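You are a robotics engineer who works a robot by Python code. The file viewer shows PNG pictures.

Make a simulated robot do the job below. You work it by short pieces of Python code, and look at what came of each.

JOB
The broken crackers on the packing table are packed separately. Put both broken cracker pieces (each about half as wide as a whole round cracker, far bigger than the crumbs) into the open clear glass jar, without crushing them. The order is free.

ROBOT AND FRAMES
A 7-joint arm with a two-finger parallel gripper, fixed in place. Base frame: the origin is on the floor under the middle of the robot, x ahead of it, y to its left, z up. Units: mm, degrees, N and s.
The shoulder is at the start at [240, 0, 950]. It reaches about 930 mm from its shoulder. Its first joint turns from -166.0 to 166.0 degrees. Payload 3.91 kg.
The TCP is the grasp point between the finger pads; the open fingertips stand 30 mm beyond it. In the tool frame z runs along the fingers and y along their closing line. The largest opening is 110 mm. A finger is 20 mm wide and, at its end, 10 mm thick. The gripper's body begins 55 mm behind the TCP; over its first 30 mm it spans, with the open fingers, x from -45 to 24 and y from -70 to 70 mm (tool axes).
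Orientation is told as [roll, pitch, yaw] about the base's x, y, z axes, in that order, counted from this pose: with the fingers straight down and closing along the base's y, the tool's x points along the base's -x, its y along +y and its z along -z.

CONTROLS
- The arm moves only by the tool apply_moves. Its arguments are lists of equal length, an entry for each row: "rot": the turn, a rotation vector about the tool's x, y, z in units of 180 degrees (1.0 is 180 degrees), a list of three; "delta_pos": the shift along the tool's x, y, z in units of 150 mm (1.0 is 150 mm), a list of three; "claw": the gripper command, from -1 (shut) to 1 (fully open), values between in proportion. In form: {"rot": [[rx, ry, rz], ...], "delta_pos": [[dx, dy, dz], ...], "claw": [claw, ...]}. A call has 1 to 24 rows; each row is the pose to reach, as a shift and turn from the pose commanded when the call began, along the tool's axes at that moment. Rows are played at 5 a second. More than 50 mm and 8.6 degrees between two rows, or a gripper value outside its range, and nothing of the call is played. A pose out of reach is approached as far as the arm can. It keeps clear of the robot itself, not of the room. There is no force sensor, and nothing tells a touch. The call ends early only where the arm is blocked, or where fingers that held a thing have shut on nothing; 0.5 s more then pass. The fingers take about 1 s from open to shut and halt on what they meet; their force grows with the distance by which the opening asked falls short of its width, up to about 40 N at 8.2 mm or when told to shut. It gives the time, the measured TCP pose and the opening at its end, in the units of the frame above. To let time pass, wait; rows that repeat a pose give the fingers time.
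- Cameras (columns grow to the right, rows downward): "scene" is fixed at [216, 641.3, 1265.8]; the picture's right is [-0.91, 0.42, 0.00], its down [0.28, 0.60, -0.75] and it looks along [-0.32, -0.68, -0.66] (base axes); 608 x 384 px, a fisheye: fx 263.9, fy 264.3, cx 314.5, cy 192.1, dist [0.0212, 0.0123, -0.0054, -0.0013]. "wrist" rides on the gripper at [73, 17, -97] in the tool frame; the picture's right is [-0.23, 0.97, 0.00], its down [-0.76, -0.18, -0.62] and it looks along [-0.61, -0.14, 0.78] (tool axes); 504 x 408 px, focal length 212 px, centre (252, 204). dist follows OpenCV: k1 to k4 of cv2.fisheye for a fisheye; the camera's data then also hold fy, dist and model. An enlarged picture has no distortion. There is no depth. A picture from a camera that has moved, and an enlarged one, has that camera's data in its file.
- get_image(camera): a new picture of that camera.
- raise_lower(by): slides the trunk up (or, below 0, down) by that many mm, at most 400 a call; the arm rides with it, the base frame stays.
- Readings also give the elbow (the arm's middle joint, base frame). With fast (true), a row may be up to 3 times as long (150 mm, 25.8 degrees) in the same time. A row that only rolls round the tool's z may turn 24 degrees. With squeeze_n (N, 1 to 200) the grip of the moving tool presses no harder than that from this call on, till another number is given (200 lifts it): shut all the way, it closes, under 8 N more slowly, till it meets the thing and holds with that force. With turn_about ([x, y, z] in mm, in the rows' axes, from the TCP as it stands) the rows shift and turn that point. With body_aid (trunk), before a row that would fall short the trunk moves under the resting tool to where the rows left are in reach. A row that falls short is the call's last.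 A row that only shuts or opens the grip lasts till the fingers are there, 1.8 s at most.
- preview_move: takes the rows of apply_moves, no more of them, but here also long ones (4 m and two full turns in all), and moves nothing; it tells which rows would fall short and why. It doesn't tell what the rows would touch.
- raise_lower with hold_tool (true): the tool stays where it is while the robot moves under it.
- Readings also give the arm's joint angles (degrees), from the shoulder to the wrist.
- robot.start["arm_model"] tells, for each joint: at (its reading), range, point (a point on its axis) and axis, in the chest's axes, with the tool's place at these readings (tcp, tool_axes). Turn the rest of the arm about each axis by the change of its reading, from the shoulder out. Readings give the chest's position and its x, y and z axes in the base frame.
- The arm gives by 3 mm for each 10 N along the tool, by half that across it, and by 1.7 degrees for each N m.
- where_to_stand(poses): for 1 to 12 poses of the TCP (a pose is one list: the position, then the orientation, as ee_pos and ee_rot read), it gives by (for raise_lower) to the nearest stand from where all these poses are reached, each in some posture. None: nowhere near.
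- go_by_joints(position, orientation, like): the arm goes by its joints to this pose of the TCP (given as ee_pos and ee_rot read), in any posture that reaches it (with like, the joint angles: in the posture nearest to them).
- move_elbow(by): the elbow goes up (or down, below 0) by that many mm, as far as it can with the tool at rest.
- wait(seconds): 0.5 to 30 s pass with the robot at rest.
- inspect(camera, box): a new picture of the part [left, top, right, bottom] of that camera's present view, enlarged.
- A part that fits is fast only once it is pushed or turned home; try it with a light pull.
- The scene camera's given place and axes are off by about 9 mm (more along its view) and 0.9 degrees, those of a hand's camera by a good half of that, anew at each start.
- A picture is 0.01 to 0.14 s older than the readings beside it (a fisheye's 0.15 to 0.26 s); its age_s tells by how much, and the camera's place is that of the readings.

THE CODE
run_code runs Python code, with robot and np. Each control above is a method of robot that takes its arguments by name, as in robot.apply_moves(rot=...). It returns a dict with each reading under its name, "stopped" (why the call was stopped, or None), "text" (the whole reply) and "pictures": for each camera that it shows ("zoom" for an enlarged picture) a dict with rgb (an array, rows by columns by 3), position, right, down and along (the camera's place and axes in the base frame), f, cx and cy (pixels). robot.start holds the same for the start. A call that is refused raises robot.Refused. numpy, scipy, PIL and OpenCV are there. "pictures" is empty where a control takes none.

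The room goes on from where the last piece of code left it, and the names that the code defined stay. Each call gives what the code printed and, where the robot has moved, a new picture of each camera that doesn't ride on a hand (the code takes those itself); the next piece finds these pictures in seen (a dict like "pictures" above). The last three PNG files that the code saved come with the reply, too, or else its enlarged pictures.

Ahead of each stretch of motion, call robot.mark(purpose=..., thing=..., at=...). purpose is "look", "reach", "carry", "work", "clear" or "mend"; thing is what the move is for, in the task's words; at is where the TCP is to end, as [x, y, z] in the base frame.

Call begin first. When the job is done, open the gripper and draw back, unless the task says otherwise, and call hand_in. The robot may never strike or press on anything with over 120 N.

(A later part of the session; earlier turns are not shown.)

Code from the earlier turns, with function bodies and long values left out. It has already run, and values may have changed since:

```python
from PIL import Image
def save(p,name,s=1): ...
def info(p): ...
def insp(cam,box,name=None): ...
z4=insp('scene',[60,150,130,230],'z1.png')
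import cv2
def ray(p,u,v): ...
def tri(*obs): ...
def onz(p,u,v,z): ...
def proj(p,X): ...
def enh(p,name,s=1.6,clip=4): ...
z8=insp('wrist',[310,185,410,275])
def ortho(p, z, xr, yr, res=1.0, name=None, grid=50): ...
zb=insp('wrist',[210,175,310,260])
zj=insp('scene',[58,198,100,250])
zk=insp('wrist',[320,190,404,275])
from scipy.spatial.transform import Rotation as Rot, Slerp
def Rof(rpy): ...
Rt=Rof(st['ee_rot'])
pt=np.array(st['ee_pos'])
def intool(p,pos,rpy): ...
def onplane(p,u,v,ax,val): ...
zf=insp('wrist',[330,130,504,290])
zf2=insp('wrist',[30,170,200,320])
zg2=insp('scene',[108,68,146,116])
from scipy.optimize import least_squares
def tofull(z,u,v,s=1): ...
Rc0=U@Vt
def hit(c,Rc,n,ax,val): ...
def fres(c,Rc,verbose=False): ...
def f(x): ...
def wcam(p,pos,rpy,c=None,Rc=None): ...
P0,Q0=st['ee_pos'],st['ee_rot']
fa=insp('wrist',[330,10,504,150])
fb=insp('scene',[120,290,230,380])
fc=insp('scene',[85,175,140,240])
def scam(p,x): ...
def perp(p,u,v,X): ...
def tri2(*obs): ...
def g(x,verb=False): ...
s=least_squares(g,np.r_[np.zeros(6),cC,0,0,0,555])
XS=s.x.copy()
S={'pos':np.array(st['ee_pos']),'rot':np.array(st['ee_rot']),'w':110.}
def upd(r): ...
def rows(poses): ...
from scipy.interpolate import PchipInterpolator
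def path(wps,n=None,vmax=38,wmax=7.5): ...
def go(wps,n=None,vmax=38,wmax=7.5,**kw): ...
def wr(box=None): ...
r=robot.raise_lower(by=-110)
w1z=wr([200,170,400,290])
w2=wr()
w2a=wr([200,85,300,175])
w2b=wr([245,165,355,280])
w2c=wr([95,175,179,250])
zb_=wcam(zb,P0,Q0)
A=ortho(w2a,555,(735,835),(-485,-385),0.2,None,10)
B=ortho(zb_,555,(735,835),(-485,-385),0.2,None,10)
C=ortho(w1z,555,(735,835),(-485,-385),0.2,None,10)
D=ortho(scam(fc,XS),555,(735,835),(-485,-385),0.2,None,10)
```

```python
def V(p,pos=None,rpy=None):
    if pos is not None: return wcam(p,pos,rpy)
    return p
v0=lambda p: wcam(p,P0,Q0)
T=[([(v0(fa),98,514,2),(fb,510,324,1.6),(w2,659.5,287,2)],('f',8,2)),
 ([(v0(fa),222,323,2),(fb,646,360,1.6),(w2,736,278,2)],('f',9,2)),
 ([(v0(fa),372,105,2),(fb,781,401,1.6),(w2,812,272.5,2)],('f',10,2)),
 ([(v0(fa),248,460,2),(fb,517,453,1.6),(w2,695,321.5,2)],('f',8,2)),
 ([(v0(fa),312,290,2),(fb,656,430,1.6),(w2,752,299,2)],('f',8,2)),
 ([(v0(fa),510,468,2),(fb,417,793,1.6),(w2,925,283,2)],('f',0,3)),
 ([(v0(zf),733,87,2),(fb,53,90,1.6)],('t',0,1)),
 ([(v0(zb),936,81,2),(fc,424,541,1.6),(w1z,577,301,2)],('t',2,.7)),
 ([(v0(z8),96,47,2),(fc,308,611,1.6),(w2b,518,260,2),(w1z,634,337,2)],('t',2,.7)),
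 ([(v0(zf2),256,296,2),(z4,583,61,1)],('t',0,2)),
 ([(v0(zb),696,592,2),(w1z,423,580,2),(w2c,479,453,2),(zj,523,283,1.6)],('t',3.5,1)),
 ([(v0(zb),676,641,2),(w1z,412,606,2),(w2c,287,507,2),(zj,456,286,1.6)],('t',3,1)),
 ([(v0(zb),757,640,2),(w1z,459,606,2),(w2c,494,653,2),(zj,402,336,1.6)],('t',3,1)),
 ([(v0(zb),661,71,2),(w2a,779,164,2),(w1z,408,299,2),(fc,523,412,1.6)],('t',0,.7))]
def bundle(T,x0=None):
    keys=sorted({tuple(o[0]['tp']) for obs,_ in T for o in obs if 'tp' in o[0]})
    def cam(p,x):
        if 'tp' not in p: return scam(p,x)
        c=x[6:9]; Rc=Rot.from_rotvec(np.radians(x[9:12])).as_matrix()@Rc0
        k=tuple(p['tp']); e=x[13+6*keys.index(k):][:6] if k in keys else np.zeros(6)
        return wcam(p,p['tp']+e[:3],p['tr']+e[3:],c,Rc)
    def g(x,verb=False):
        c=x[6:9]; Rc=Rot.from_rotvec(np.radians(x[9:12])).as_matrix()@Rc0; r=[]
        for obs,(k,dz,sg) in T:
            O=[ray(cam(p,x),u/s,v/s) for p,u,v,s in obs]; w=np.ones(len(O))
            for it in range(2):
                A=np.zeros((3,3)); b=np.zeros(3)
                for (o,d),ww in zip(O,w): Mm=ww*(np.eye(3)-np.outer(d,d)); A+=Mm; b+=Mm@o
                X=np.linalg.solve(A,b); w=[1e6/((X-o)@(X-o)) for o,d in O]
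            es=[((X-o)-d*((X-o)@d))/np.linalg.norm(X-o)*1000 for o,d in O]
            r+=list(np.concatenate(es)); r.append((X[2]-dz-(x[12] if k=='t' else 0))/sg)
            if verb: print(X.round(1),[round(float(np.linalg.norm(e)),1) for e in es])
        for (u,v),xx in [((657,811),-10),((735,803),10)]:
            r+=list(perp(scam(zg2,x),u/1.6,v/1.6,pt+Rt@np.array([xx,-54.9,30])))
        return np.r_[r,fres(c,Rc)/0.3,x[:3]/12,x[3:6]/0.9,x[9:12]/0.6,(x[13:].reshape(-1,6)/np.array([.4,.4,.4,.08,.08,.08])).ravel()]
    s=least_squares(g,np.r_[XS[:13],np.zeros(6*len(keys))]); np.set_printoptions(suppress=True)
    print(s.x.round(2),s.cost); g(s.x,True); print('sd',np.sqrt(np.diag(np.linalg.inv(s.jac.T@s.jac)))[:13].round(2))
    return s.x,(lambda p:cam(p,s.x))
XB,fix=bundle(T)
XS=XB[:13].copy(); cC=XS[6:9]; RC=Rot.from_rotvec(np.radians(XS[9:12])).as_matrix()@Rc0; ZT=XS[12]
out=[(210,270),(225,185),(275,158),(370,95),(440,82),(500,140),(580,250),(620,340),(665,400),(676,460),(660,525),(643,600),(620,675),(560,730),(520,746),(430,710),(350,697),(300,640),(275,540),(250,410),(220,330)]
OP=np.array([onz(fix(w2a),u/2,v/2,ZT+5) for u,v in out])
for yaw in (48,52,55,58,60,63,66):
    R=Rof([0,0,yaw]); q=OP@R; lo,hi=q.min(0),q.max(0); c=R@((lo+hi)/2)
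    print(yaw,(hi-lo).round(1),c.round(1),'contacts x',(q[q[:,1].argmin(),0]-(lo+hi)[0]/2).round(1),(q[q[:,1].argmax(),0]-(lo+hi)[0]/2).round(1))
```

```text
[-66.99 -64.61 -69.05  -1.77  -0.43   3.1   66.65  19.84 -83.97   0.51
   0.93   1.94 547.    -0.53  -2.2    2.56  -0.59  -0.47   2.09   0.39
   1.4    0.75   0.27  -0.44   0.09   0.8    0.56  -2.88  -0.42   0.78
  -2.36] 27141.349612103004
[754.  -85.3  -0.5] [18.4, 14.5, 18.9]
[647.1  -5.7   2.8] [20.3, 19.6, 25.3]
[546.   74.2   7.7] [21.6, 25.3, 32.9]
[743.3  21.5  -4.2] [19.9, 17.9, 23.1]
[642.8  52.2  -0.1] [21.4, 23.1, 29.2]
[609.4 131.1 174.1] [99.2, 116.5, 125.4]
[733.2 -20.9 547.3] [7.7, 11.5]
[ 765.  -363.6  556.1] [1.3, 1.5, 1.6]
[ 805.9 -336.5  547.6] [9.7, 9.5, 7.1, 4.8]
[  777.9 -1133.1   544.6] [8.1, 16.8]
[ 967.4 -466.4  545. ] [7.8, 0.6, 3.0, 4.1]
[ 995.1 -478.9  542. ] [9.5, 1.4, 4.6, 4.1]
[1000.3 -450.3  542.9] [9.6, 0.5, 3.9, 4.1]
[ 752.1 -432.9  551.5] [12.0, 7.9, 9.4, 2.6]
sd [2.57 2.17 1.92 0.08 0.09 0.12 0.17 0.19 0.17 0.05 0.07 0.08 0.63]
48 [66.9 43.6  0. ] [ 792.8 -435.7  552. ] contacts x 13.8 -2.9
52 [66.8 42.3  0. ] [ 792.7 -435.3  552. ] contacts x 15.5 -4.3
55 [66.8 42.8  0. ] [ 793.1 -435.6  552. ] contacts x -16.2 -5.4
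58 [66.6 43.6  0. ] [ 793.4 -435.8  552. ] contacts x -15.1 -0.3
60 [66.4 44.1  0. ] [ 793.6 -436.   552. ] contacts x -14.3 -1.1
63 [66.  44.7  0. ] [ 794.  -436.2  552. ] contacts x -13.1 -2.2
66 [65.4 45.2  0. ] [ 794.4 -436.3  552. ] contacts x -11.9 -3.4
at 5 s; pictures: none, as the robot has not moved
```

```python
T[5]=(T[5][0][:2],T[5][1])
XS=s.x.copy()
XB,fix=bundle(T)
XS=XB[:13].copy(); cC=XS[6:9]; RC=Rot.from_rotvec(np.radians(XS[9:12])).as_matrix()@Rc0; ZT=XS[12]
OP=np.array([onz(fix(w2a),u/2,v/2,ZT+5) for u,v in out])
for yaw in (48,52,55,58,60,63,66):
    R=Rof([0,0,yaw]); q=OP@R; lo,hi=q.min(0),q.max(0); c=R@((lo+hi)/2)
    print(yaw,(hi-lo).round(1),c.round(1),'contacts x',(q[q[:,1].argmin(),0]-(lo+hi)[0]/2).round(1),(q[q[:,1].argmax(),0]-(lo+hi)[0]/2).round(1))
def circ(P):
    P=np.array(P)[:,:2]; s_=least_squares(lambda x:np.linalg.norm(P-x[:2],axis=1)-x[2],[865,-243,50]); return s_.x.round(1),np.abs(s_.fun).max().round(1)
print('jar base',circ([onz(fix(w2b),u/2,v/2,ZT) for u,v in [(252,650),(275,597),(330,552),(420,511),(520,496),(600,505),(660,528),(715,575)]]))
im=ortho(fix(w2a),ZT+5,(745,845),(-485,-385),0.125,None,10)
def drawf(im,c,yaw,w,xr,yr,res):
    R=Rof([0,0,yaw])
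    for sg in(1,-1):
        q=np.array([np.array([*c,0])+R@np.array([a,sg*(w/2+b),0]) for a,b in[(-10,0),(10,0),(10,10),(-10,10)]])
        cv2.polylines(im,[np.stack([(yr[1]-q[:,1])/res,(xr[1]-q[:,0])/res],-1).astype(np.int32)],True,(255,0,0),2)
drawf(im,(793.5,-435.5),55,44,(745,845),(-485,-385),.125); Image.fromarray(im).save('o1.png')
```

```text
[  3.43  -6.02 -10.65  -0.23   1.1   -0.68  68.94  15.71 -83.71  -0.51
   0.21   0.54 548.67   0.17  -0.24   0.16  -0.03   0.    -0.01  -0.04
   0.03  -0.02   0.02   0.02  -0.01  -0.26   0.17   0.03  -0.05  -0.05
  -0.  ] 19.445450800634152
[741.3 -57.3   7. ] [0.2, 0.7, 0.3]
[633.6  23.7   7.9] [0.5, 0.3, 0.5]
[531.6 106.4  10.7] [0.7, 0.4, 0.6]
[729.3  51.5   7. ] [0.7, 0.9, 0.9]
[628.9  83.5   6.8] [0.0, 0.7, 0.4]
[784.8 246.9   3.1] [0.5, 0.6]
[752.   -0.4 548. ] [0.7, 1.0]
[ 770.3 -354.6  551.5] [0.5, 0.2, 0.3]
[ 801.1 -329.1  550.3] [0.5, 0.9, 0.9, 1.4]
[  747.8 -1091.    548.4] [0.2, 0.4]
[ 960.1 -453.9  552.6] [0.6, 0.5, 0.0, 0.2]
[ 984.8 -464.8  551.3] [0.4, 0.8, 0.4, 0.5]
[ 989.6 -436.9  552.2] [0.8, 0.6, 0.7, 0.5]
[ 752.  -429.8  548.3] [2.0, 0.0, 1.3, 1.1]
sd [3.16 2.05 2.27 0.09 0.1  0.13 0.16 0.2  0.17 0.05 0.07 0.09 0.64]
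48 [67.8 45.   0. ] [ 792.6 -433.   553.7] contacts x 18.4 -1.7
52 [67.9 43.7  0. ] [ 792.3 -432.5  553.7] contacts x 14.5 -3.0
55 [67.9 42.7  0. ] [ 792.2 -432.3  553.7] contacts x 15.7 -4.1
58 [67.9 42.9  0. ] [ 792.4 -432.5  553.7] contacts x -16.4 -5.2
60 [67.9 43.3  0. ] [ 792.7 -432.7  553.7] contacts x -15.7 0.3
63 [67.7 44.1  0. ] [ 793.  -432.9  553.7] contacts x -14.6 -0.9
66 [67.3 44.7  0. ] [ 793.4 -433.   553.7] contacts x -13.4 -2.0
jar base (array([ 869.4, -244. ,   50. ]), np.float64(0.3))
at 5 s; pictures: o1.png
```

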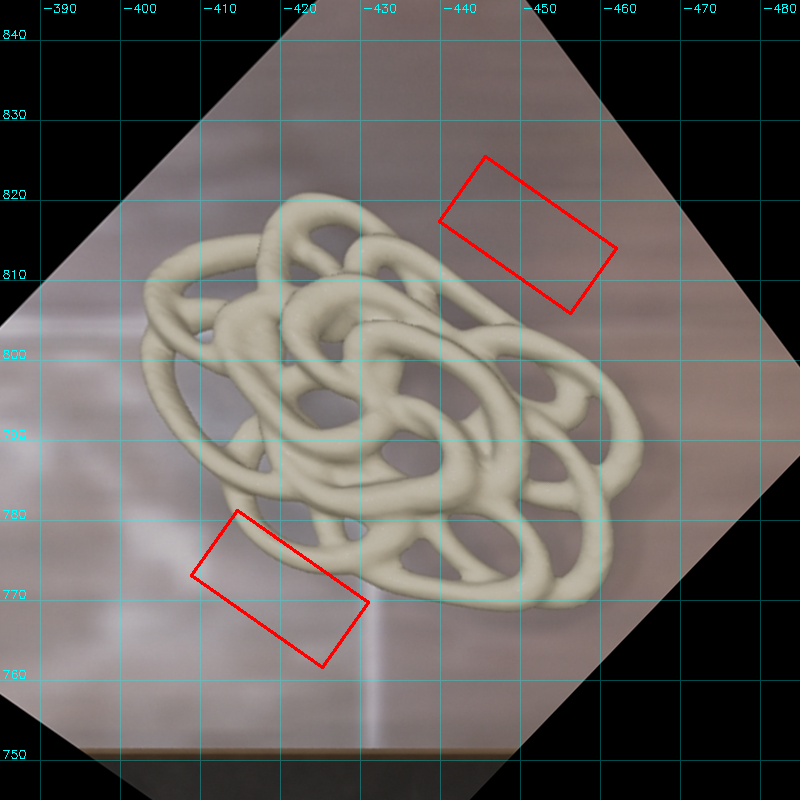

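```python
robot.mark(purpose='reach',thing='white broken cracker piece',at=[792.5,-432,581.5])
go([([792.3,-431.8,612],56,64),([792.5,-432,581.7],56,62)],vmax=20,squeeze_n=3)
w3=wr(); save(w3,'z1.png',2); w3a=wr([180,130,340,250]); save(w3a,'z2.png',2)
save(insp('scene',[85,175,125,220]),'z3.png',1.4)
```

```text
8 rows None
clock: 6.8
ee_pos: [793.4, -433.3, 582.8]
ee_rot: [-0.2, 0.3, 56.3]
grip_width: 62.0
joint angles: [19.1, 88.4, 98.8, 38.1, 83.8, 83.2, 66.7]
elbow: [568.5, -150.1, 825.2]
joints allow a turn about the tool's z of: [100.0, -240.0]
trunk travel left (down, up): [-355.0, 327.0]
chest position: [139.3, -0.4, 840.9]
chest axes: [[1.0, 0.0, 0.0], [0.0, 1.0, 0.0], [0.0, 0.0, 1.0]]
at 7 s; pictures: scene, z1.png, z2.png, z3.png
```

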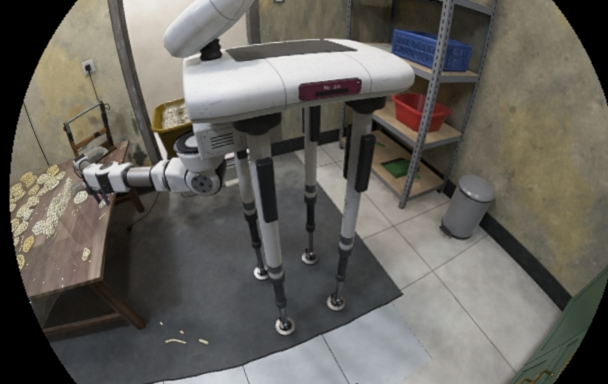

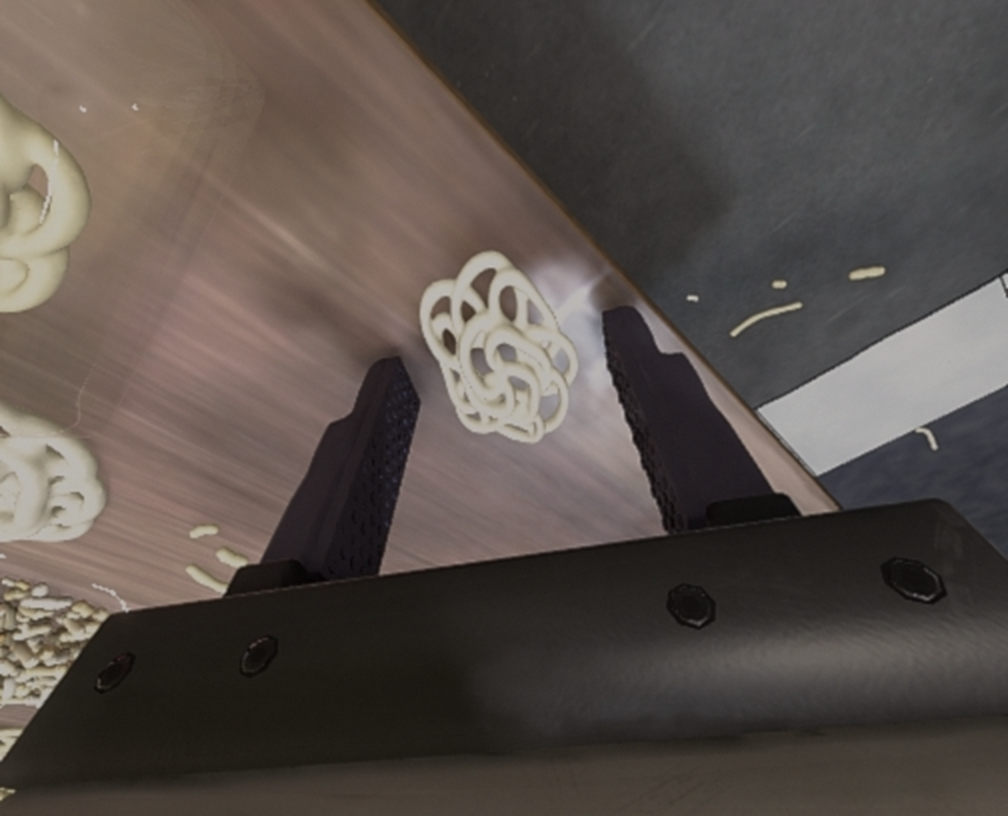

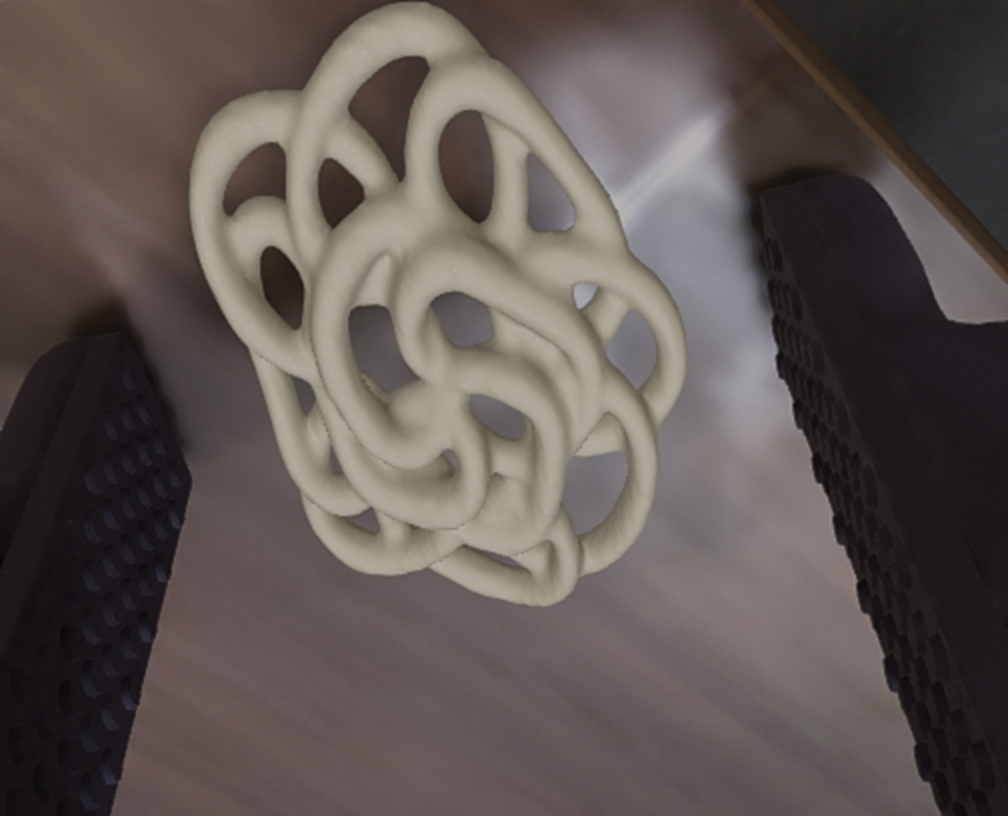

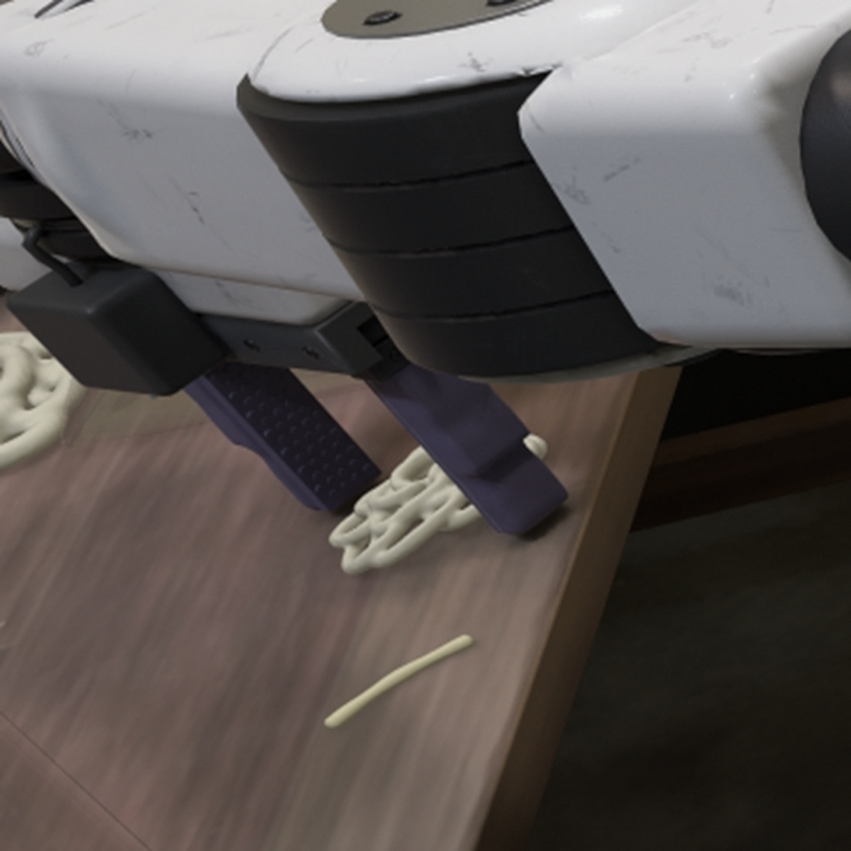

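```python
for a,b in [((581,386),(585,295)),((289,359),(282,286)),((471,245),(466,165)),((548,285),(550,197)),((625,452),(631,350)),((352,257),(340,190))]:
    print(tri((fix(w2a),a[0]/2,a[1]/2),(w3a,b[0]/2,b[1]/2)))
out3=[(190,195),(215,115),(300,90),(410,2),(490,55),(625,245),(686,350),(658,440),(620,555),(545,605),(370,573),(305,515),(255,360),(215,290)]
OP=np.array([onz(w3a,u/2,v/2,ZT+5) for u,v in out3]); q=(OP-S['pos'])@Rof(S['rot']); print(q.round(1), (q.min(0)+q.max(0))/2)
```

```text
(array([ 778.7, -430. ,  556.8]), [0.5, 0.5])
(array([ 796.6, -451.8,  558.2]), [0.3, 0.3])
(array([ 777.4, -446.6,  555.4]), [0.4, 0.4])
(array([ 774.8, -438.6,  554.2]), [0.3, 0.3])
(array([ 780.3, -421.7,  555.4]), [0.5, 0.5])
(array([ 785.1, -454.3,  559.6]), [0.4, 0.4])
[[ 22.2 -19.6  29.3]
 [ 28.9 -14.8  29.3]
 [ 29.2  -6.9  29.3]
 [ 34.3   4.3  29.3]
 [ 28.3   9.8  29.2]
 [  7.9  18.2  29.1]
 [ -4.9  22.2  29. ]
 [-15.1  17.9  29. ]
 [-29.6  11.6  28.9]
 [-35.1   2.   28.9]
 [-25.6 -16.1  29. ]
 [-15.9 -20.6  29.1]
 [  4.1 -19.5  29.2]
 [ 12.4 -20.7  29.2]] [-0.40144934  0.73887145 29.10414179]
at 7 s; pictures: none, as the robot has not moved
```

```python
robot.mark(purpose='reach',thing='white broken cracker piece',at=[793,-433,581])
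d=[0,0.6/150,2.0/150]
r=robot.apply_moves(rot=[[0,0,0]]*2,delta_pos=[d,d],claw=[62/55-1,-1],squeeze_n=3); upd(r); S['w']=0; print(r['text'])
w4=wr([180,130,340,250]); save(w4,'z2.png',2)
save(insp('scene',[85,175,125,220]),'z3.png',1.4)
# jar overlay on earlier pictures
def overlay(p,circles,name,s=2,clip=3):
    a=np.asarray(p['rgb']).astype(np.uint8)
    lab=cv2.cvtColor(a,cv2.COLOR_RGB2LAB); lab[...,0]=cv2.createCLAHE(clip,(4,4)).apply(lab[...,0])
    a=cv2.resize(cv2.cvtColor(lab,cv2.COLOR_LAB2RGB),None,fx=s,fy=s,interpolation=cv2.INTER_CUBIC)
    for (x,y,z,R_,col) in circles:
        t=np.radians(np.arange(0,360,10)); uv=proj(p,np.stack([x+R_*np.cos(t),y+R_*np.sin(t),np.full_like(t,z)],-1))*s
        for u,v in uv:
            if abs(u)<1e4 and abs(v)<1e4: cv2.circle(a,(int(u),int(v)),2,col,-1)
    Image.fromarray(a).save(name)
J=np.array([869.4,-244.0])
overlay(fix(v0(zk)),[(*J,ZT,50,(255,0,0)),(*J,ZT+170,50,(0,255,0))],'z1.png')
```

```text
clock: 8.5
ee_pos: [791.2, -432.8, 580.3]
ee_rot: [-0.3, 0.3, 56.3]
grip_width: 44.0
joint angles: [18.8, 88.3, 98.9, 38.9, 83.9, 82.9, 66.3]
elbow: [570.0, -147.9, 826.2]
joints allow a turn about the tool's z of: [100.0, -240.0]
trunk travel left (down, up): [-355.0, 327.0]
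chest position: [139.3, -0.4, 840.9]
chest axes: [[1.0, 0.0, 0.0], [0.0, 1.0, 0.0], [0.0, 0.0, 1.0]]
at 9 s; pictures: scene, z2.png, z3.png, z1.png
```

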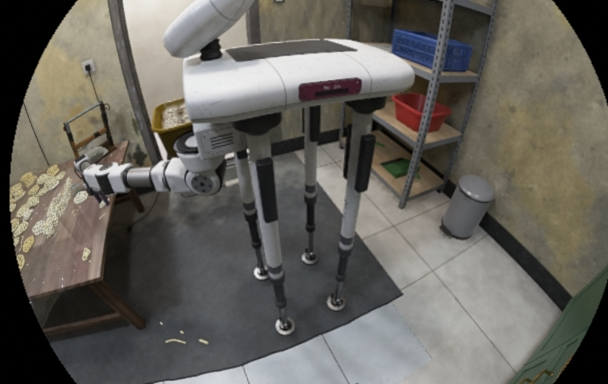

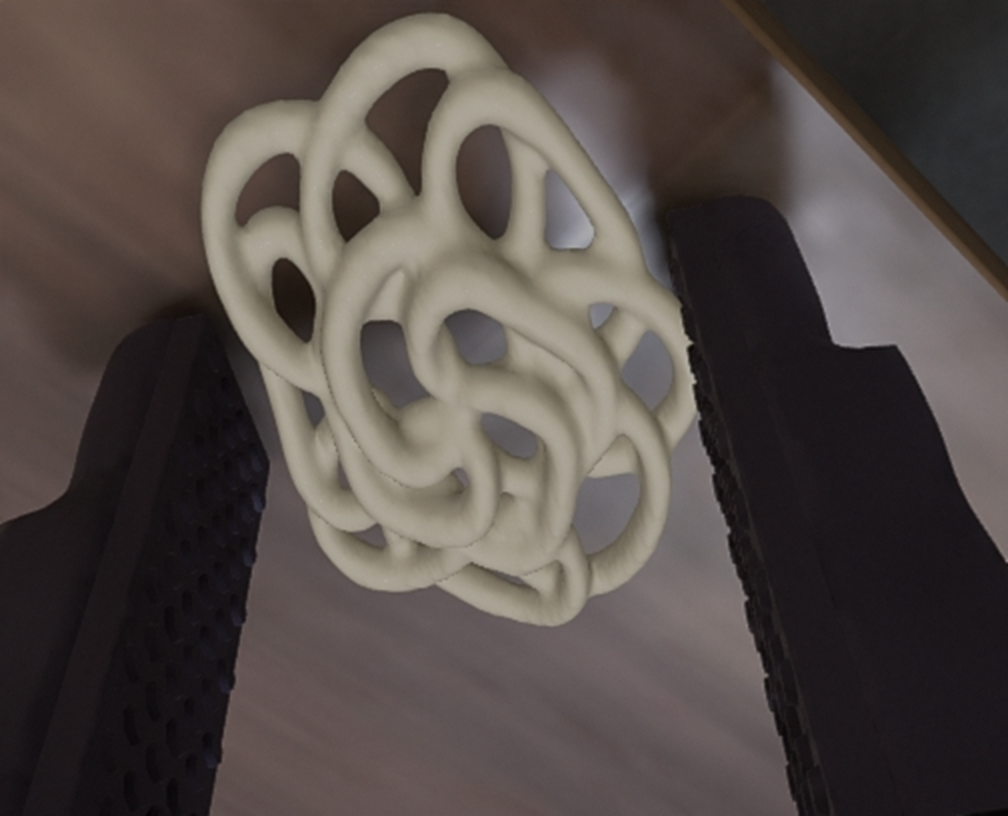

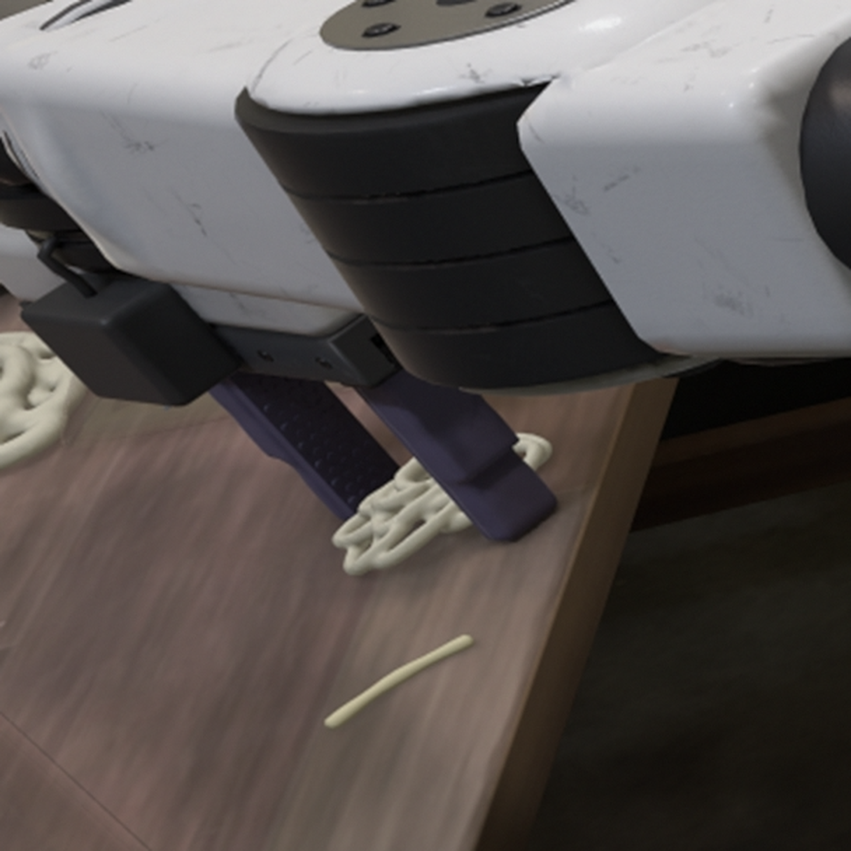

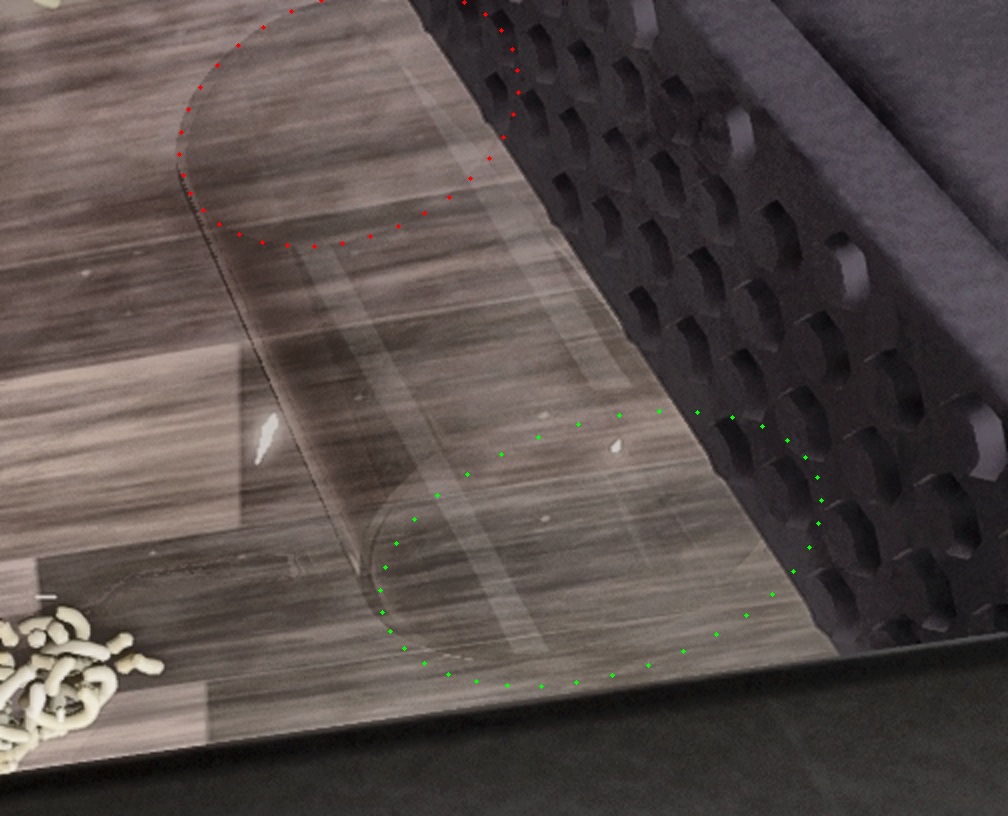

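```python
wps=[([791.5,-430,630],58,0),([795,-405,715],85,0),([822,-335,770],125,0),([*J,772],165,0)]
pv=robot.preview_move(**rows(path(wps,vmax=30,wmax=7)))['text']; print(pv)
if pv.startswith('every'):
    robot.mark(purpose='carry',thing='white broken cracker piece',at=[869.4,-244,680])
    go(wps,vmax=30,wmax=7)
    w5=wr(); enh(w5,'z1.png',2,2)
    s5=insp('scene',[40,165,115,265]); overlay(scam(s5,XS),[(*J,ZT,50,(255,0,0)),(*J,ZT+163,50,(0,255,0))],'z2.png',1.6,2)
    overlay(w5,[(*J,ZT,50,(255,0,0)),(*J,ZT+163,50,(0,255,0))],'z3.png')
```

```text
every row is in reach
20 rows None
clock: 13.1
ee_pos: [869.6, -243.8, 772.7]
ee_rot: [-0.1, 0.0, 164.9]
grip_width: 44.0
joint angles: [-2.4, 105.3, 96.6, 46.5, 74.5, 95.9, -28.9]
elbow: [586.2, -22.1, 933.5]
joints allow a turn about the tool's z of: [200.0, -140.0]
trunk travel left (down, up): [-355.0, 327.0]
chest position: [139.3, -0.4, 840.9]
chest axes: [[1.0, 0.0, 0.0], [0.0, 1.0, 0.0], [0.0, 0.0, 1.0]]
at 13 s; pictures: scene, z1.png, z2.png, z3.png
```

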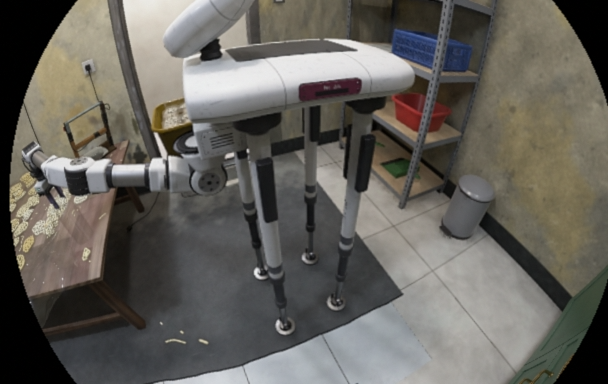

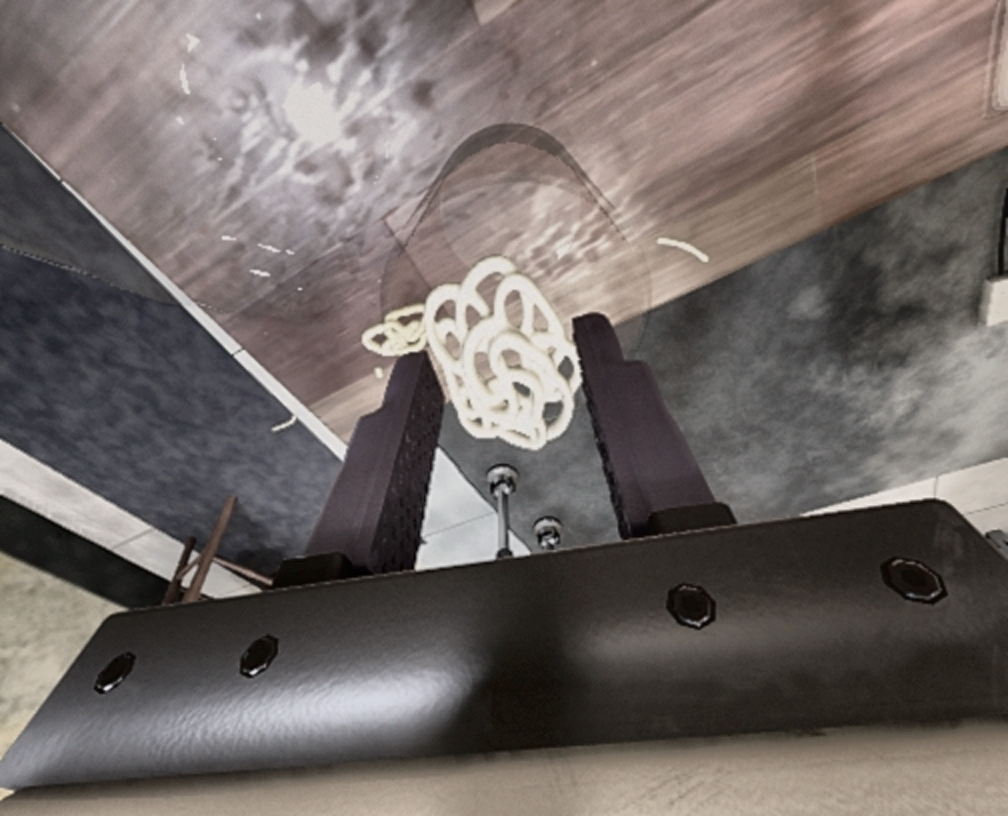

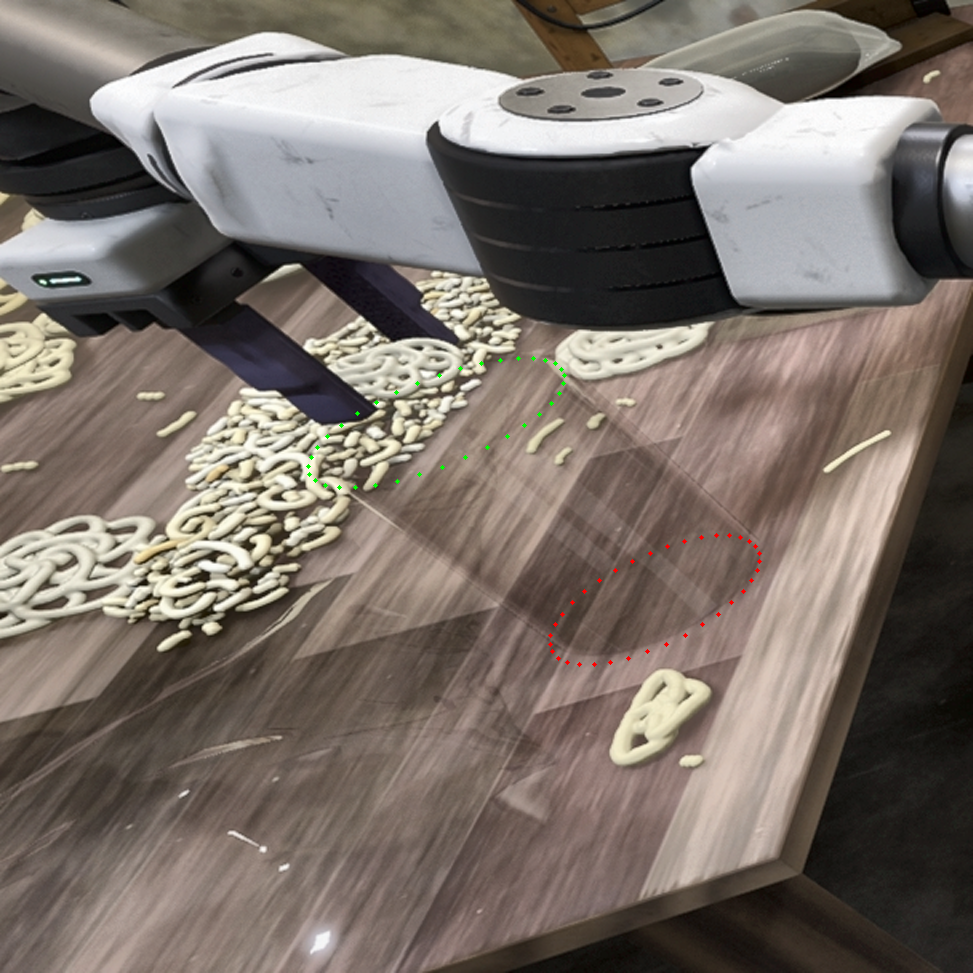

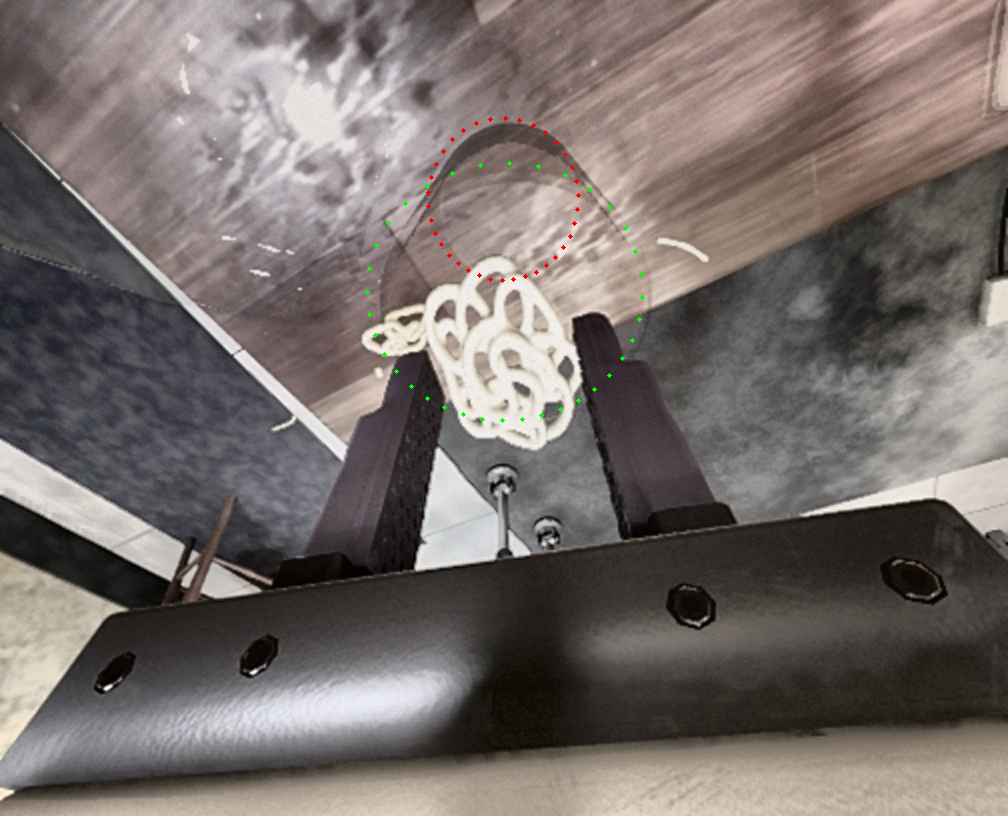

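```python
w5a=wr([175,50,345,200]); enh(w5a,'z1.png',2.4,4)
w5b=wr([180,55,270,165]); enh(w5b,'z2.png',2.4,4)
w5c=wr([255,60,345,190]); enh(w5c,'z3.png',2.4,4)
```

```text
at 13 s; pictures: z1.png, z2.png, z3.png
```

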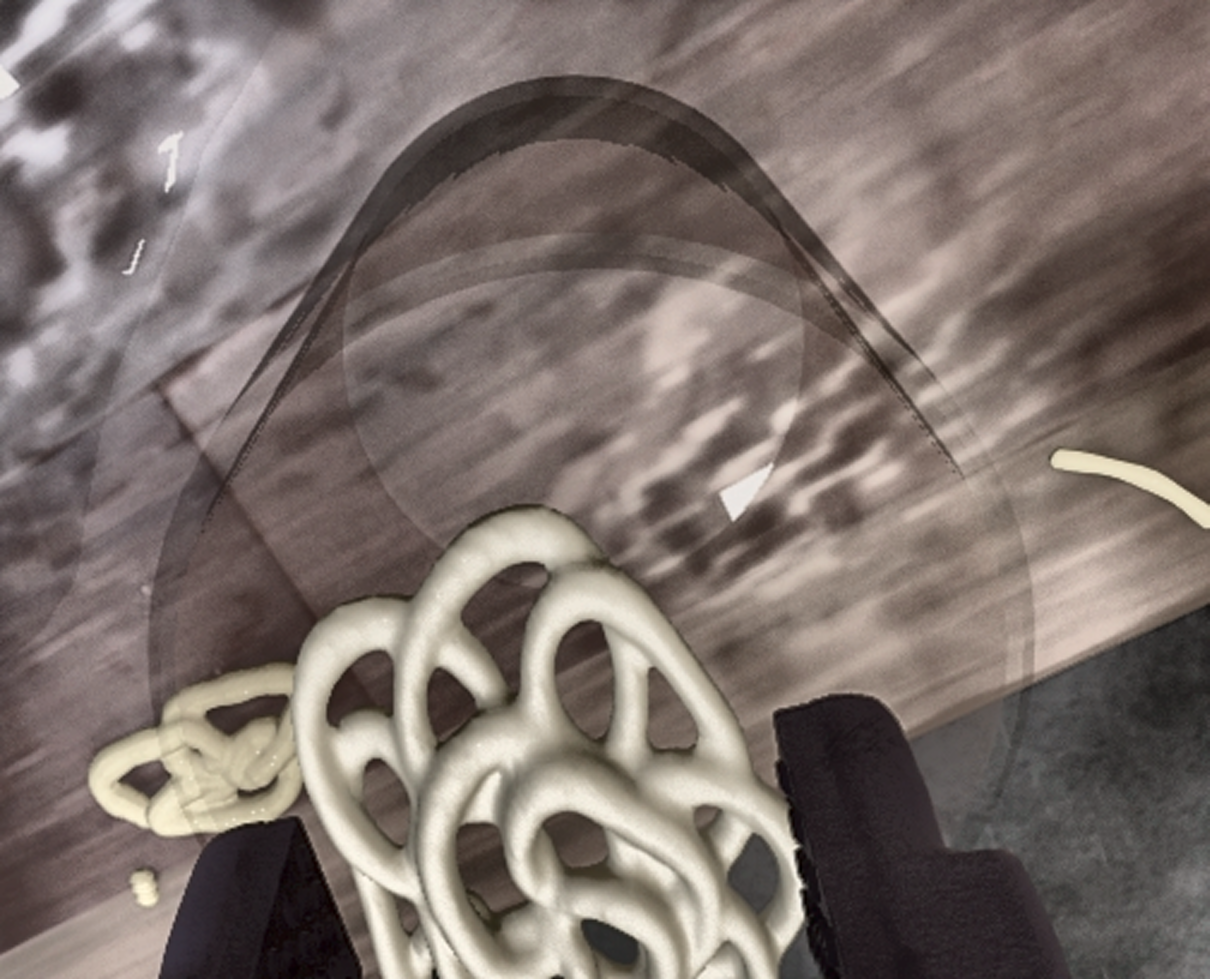

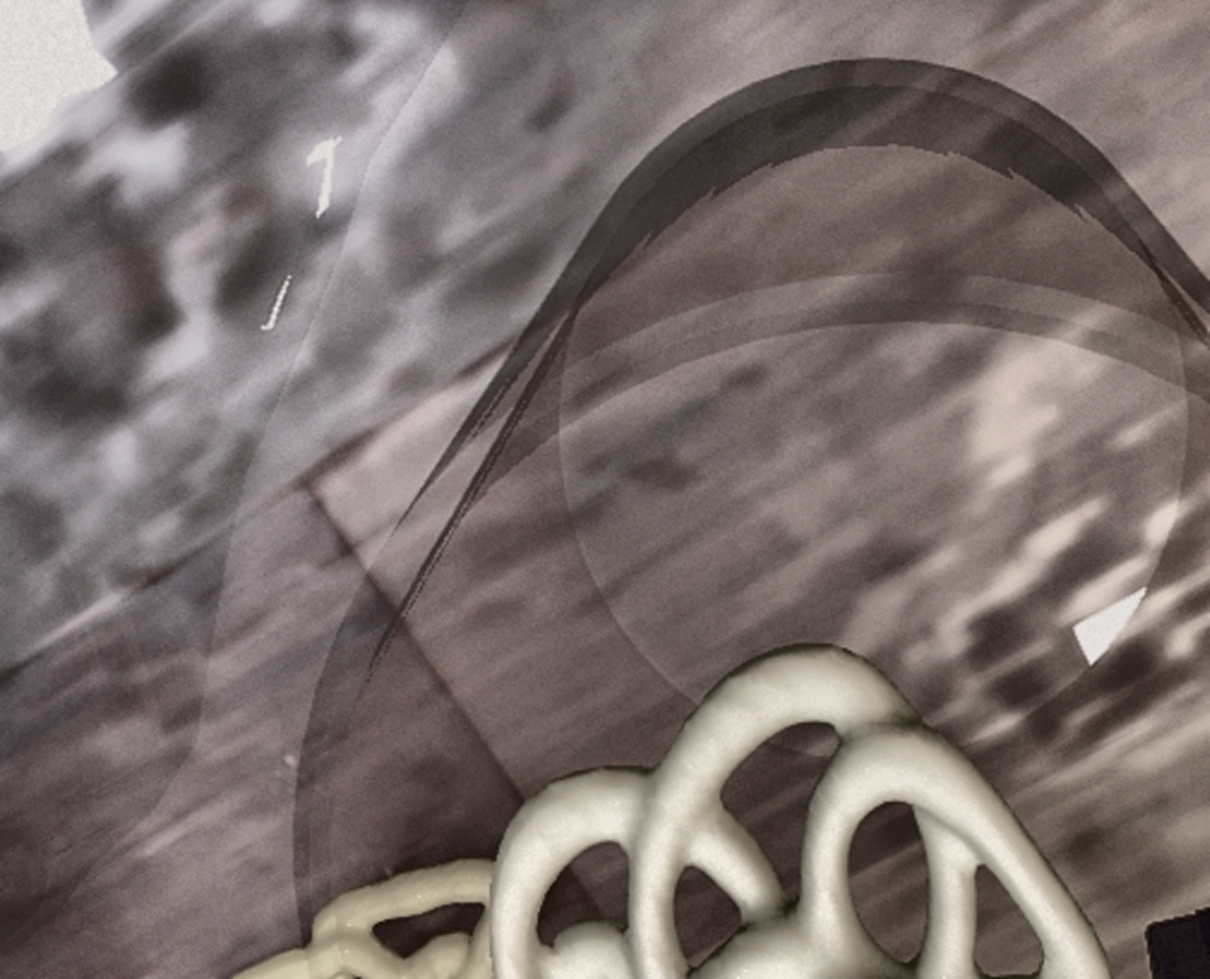

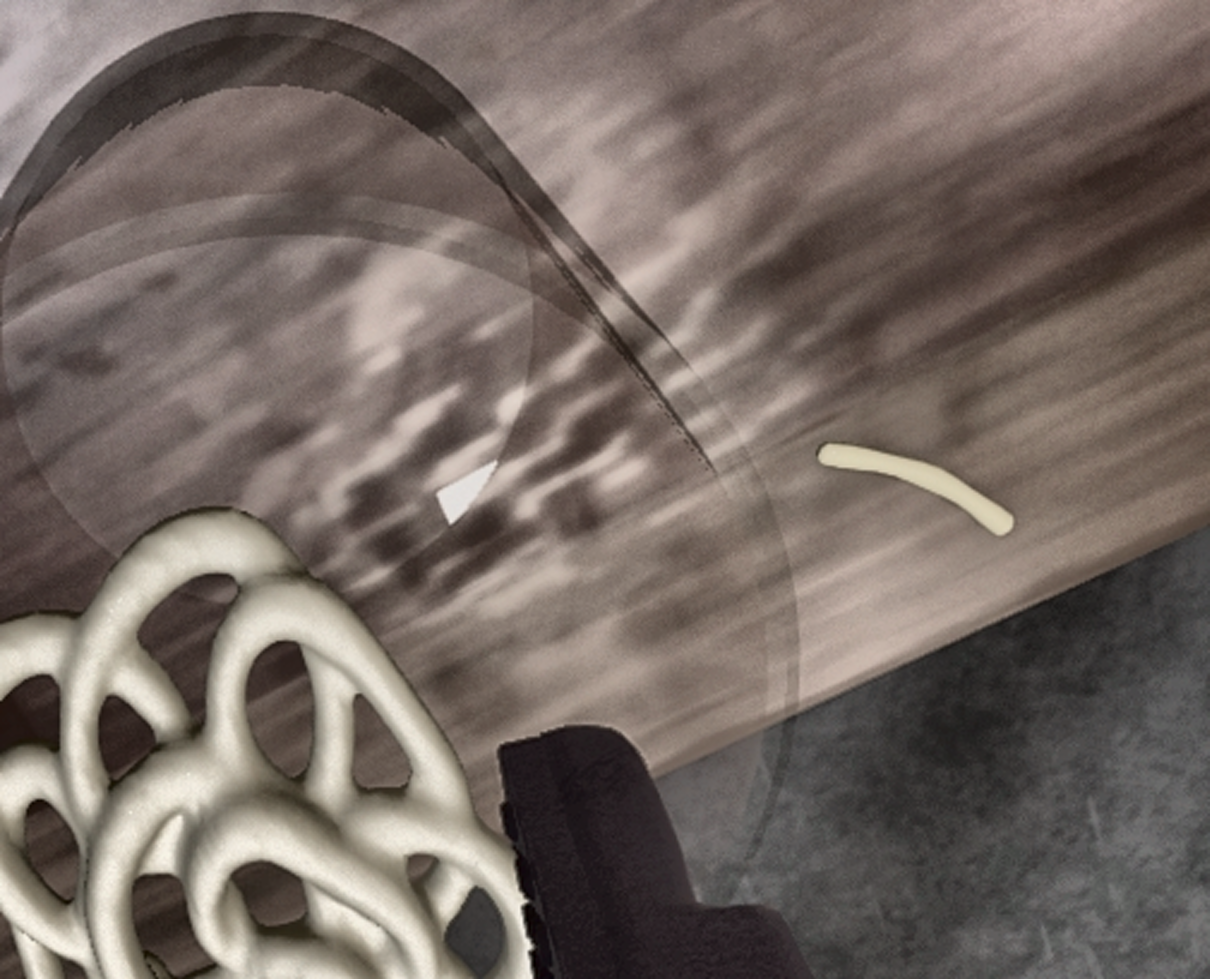

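```python
T[7][0].append((w5c,1003,524,2.4)); T[8][0].append((w5c,828,455,2.4))
T.append(([(w5a,144,888,2.4),(zj,701,913,1.6)],('t',3,1)))
T.append(([(w5a,160,385,2.4),(zj,408,828,1.6)],('t',0,1)))
XB,fix=bundle(T)
XS=XB[:13].copy(); cC=XS[6:9]; RC=Rot.from_rotvec(np.radians(XS[9:12])).as_matrix()@Rc0; ZT=XS[12]
ro=[(148,650),(160,545),(195,465),(226,418),(350,292),(450,252),(590,231),(700,243),(800,278),(930,368),(990,455),(1020,535),(1034,640),(1025,740),(1000,810)]
ri=[(345,343),(450,290),(600,268),(700,280),(800,315),(850,345),(1007,640),(1000,720),(178,640)]
bo=[(400,155),(470,102),(575,74),(680,98),(745,152)]
bi=[(345,330),(375,470),(440,550),(735,520),(773,463),(803,320),(575,96)]
c5=fix(w5a); cf=lambda L,z:circ([onz(c5,u/2.4,v/2.4,z) for u,v in L])
print('base',cf(bo,ZT),'inner',cf(bi,ZT+4),cf(bi,ZT+8))
print('base from view 2',circ([onz(fix(w2b),u/2,v/2,ZT) for u,v in [(252,650),(275,597),(330,552),(420,511),(520,496),(600,505),(660,528),(715,575)]]))
for z in(705,710,715,720,725): print(z,cf(ro,z),cf(ri,z))
for z in (705,710,715): print(z,[round(float(np.linalg.norm(onz(fix(v0(zk)),u/2,v/2,z)[:2]-cf(ro,z)[0][:2])),1) for u,v in[(362,570),(375,515),(410,478),(385,625),(470,659)]])
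ft=intool(w5,S['pos'],S['rot'])
print([onplane(ft,u/2,v/2,0,10) for u,v in[(645,362),(715,503),(360,416),(307,555)]],[onplane(ft,u/2,v/2,0,12) for u,v in[(727,503),(276,562)]])
```

```text
[  2.97  -7.71 -10.78  -0.23   1.15  -0.63  68.82  15.73 -83.78  -0.49
   0.28   0.53 548.71   0.24  -0.25   0.17  -0.06  -0.02  -0.     0.04
  -0.02   0.02   0.02  -0.01  -0.02  -0.68   0.2    0.01  -0.02  -0.04
   0.01   0.31   0.04  -0.12  -0.02   0.05   0.  ] 22.66952148115018
[740.1 -58.3   7.2] [0.2, 0.7, 0.3]
[632.4  22.5   8.1] [0.5, 0.3, 0.5]
[530.5 105.1  11. ] [0.6, 0.4, 0.6]
[728.   50.4   7.2] [0.6, 0.9, 0.9]
[627.7  82.3   7. ] [0.1, 0.8, 0.4]
[783.4 245.6   3.1] [0.5, 0.6]
[751.1  -1.2 548.1] [0.7, 1.0]
[ 770.8 -355.   550.5] [0.5, 1.1, 0.7, 0.7]
[ 800.1 -329.6  550.8] [0.6, 0.7, 1.5, 1.4, 1.1]
[  748.  -1091.8   548.3] [0.2, 0.4]
[ 959.1 -454.   552.8] [0.5, 0.6, 0.0, 0.1]
[ 983.8 -464.8  551.5] [0.3, 0.7, 0.4, 0.5]
[ 988.6 -437.   552.4] [0.8, 0.6, 0.7, 0.5]
[ 751.5 -430.   548.5] [2.1, 0.1, 1.3, 1.0]
[808.4 -89.  552.3] [0.0, 0.0]
[ 904.  -169.4  548.3] [0.1, 0.5]
sd [2.99 1.79 2.14 0.08 0.1  0.12 0.15 0.17 0.17 0.04 0.06 0.07 0.56]
base (array([ 867. , -247.5,   49. ]), np.float64(0.3)) inner (array([ 866. , -246.9,   46.9]), np.float64(0.4)) (array([ 866.9, -247.3,   46.3]), np.float64(0.4))
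base from view 2 (array([ 868.6, -244.3,   50. ]), np.float64(0.4))
705 (array([ 863.1, -245. ,   52.4]), np.float64(0.6)) (array([ 863.5, -245.2,   48.9]), np.float64(0.2))
710 (array([ 865.4, -246. ,   50.6]), np.float64(0.7)) (array([ 865.7, -246.3,   47.2]), np.float64(0.2))
715 (array([ 867.7, -247.1,   48.9]), np.float64(0.6)) (array([ 868. , -247.3,   45.6]), np.float64(0.2))
720 (array([ 870. , -248.2,   47.2]), np.float64(0.6)) (array([ 870.3, -248.4,   44. ]), np.float64(0.2))
725 (array([ 872.2, -249.2,   45.4]), np.float64(0.6)) (array([ 872.6, -249.5,   42.4]), np.float64(0.2))
705 [50.9, 46.6, 42.4, 57.2, 61.8]
710 [49.9, 49.4, 47.5, 52.2, 53.3]
715 [50.5, 53.4, 53.3, 48.5, 45.3]
[array([10. , 35.7,  0.4]), array([ 10. ,  35.6, -40.9]), array([ 10. , -36.4,   1.8]), array([ 10. , -35.4, -38.8])] [array([ 12. ,  36.5, -42.7]), array([ 12. , -39.6, -40.8])]
at 13 s; pictures: none, as the robot has not moved
```

```python
J=np.array([866.7,-246.7]); ZR=713.
robot.mark(purpose='carry',thing='white broken cracker piece',at=[866.7,-246.7,668])
go([([*J,748],165,0),([*J,668],165,0)],vmax=20)
w6=wr(); enh(w6,'z1.png',2,3)
overlay(w6,[(*J,ZT,49.5,(255,0,0)),(*J,ZR,49.5,(0,255,0))],'z3.png')
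s6=insp('scene',[50,185,110,260]); enh(s6,'z2.png',1.6,2)
```

```text
9 rows None
clock: 15.2
ee_pos: [868.2, -246.2, 667.8]
ee_rot: [-0.1, -0.1, 164.8]
grip_width: 44.0
joint angles: [-4.9, 97.9, 99.8, 53.5, 77.9, 87.1, -32.5]
elbow: [597.2, -3.2, 885.4]
joints allow a turn about the tool's z of: [200.0, -140.0]
trunk travel left (down, up): [-355.0, 327.0]
chest position: [139.3, -0.4, 840.8]
chest axes: [[1.0, 0.0, -0.0001], [0.0, 1.0, 0.0], [0.0001, 0.0, 1.0]]
at 15 s; pictures: scene, z1.png, z3.png, z2.png
```

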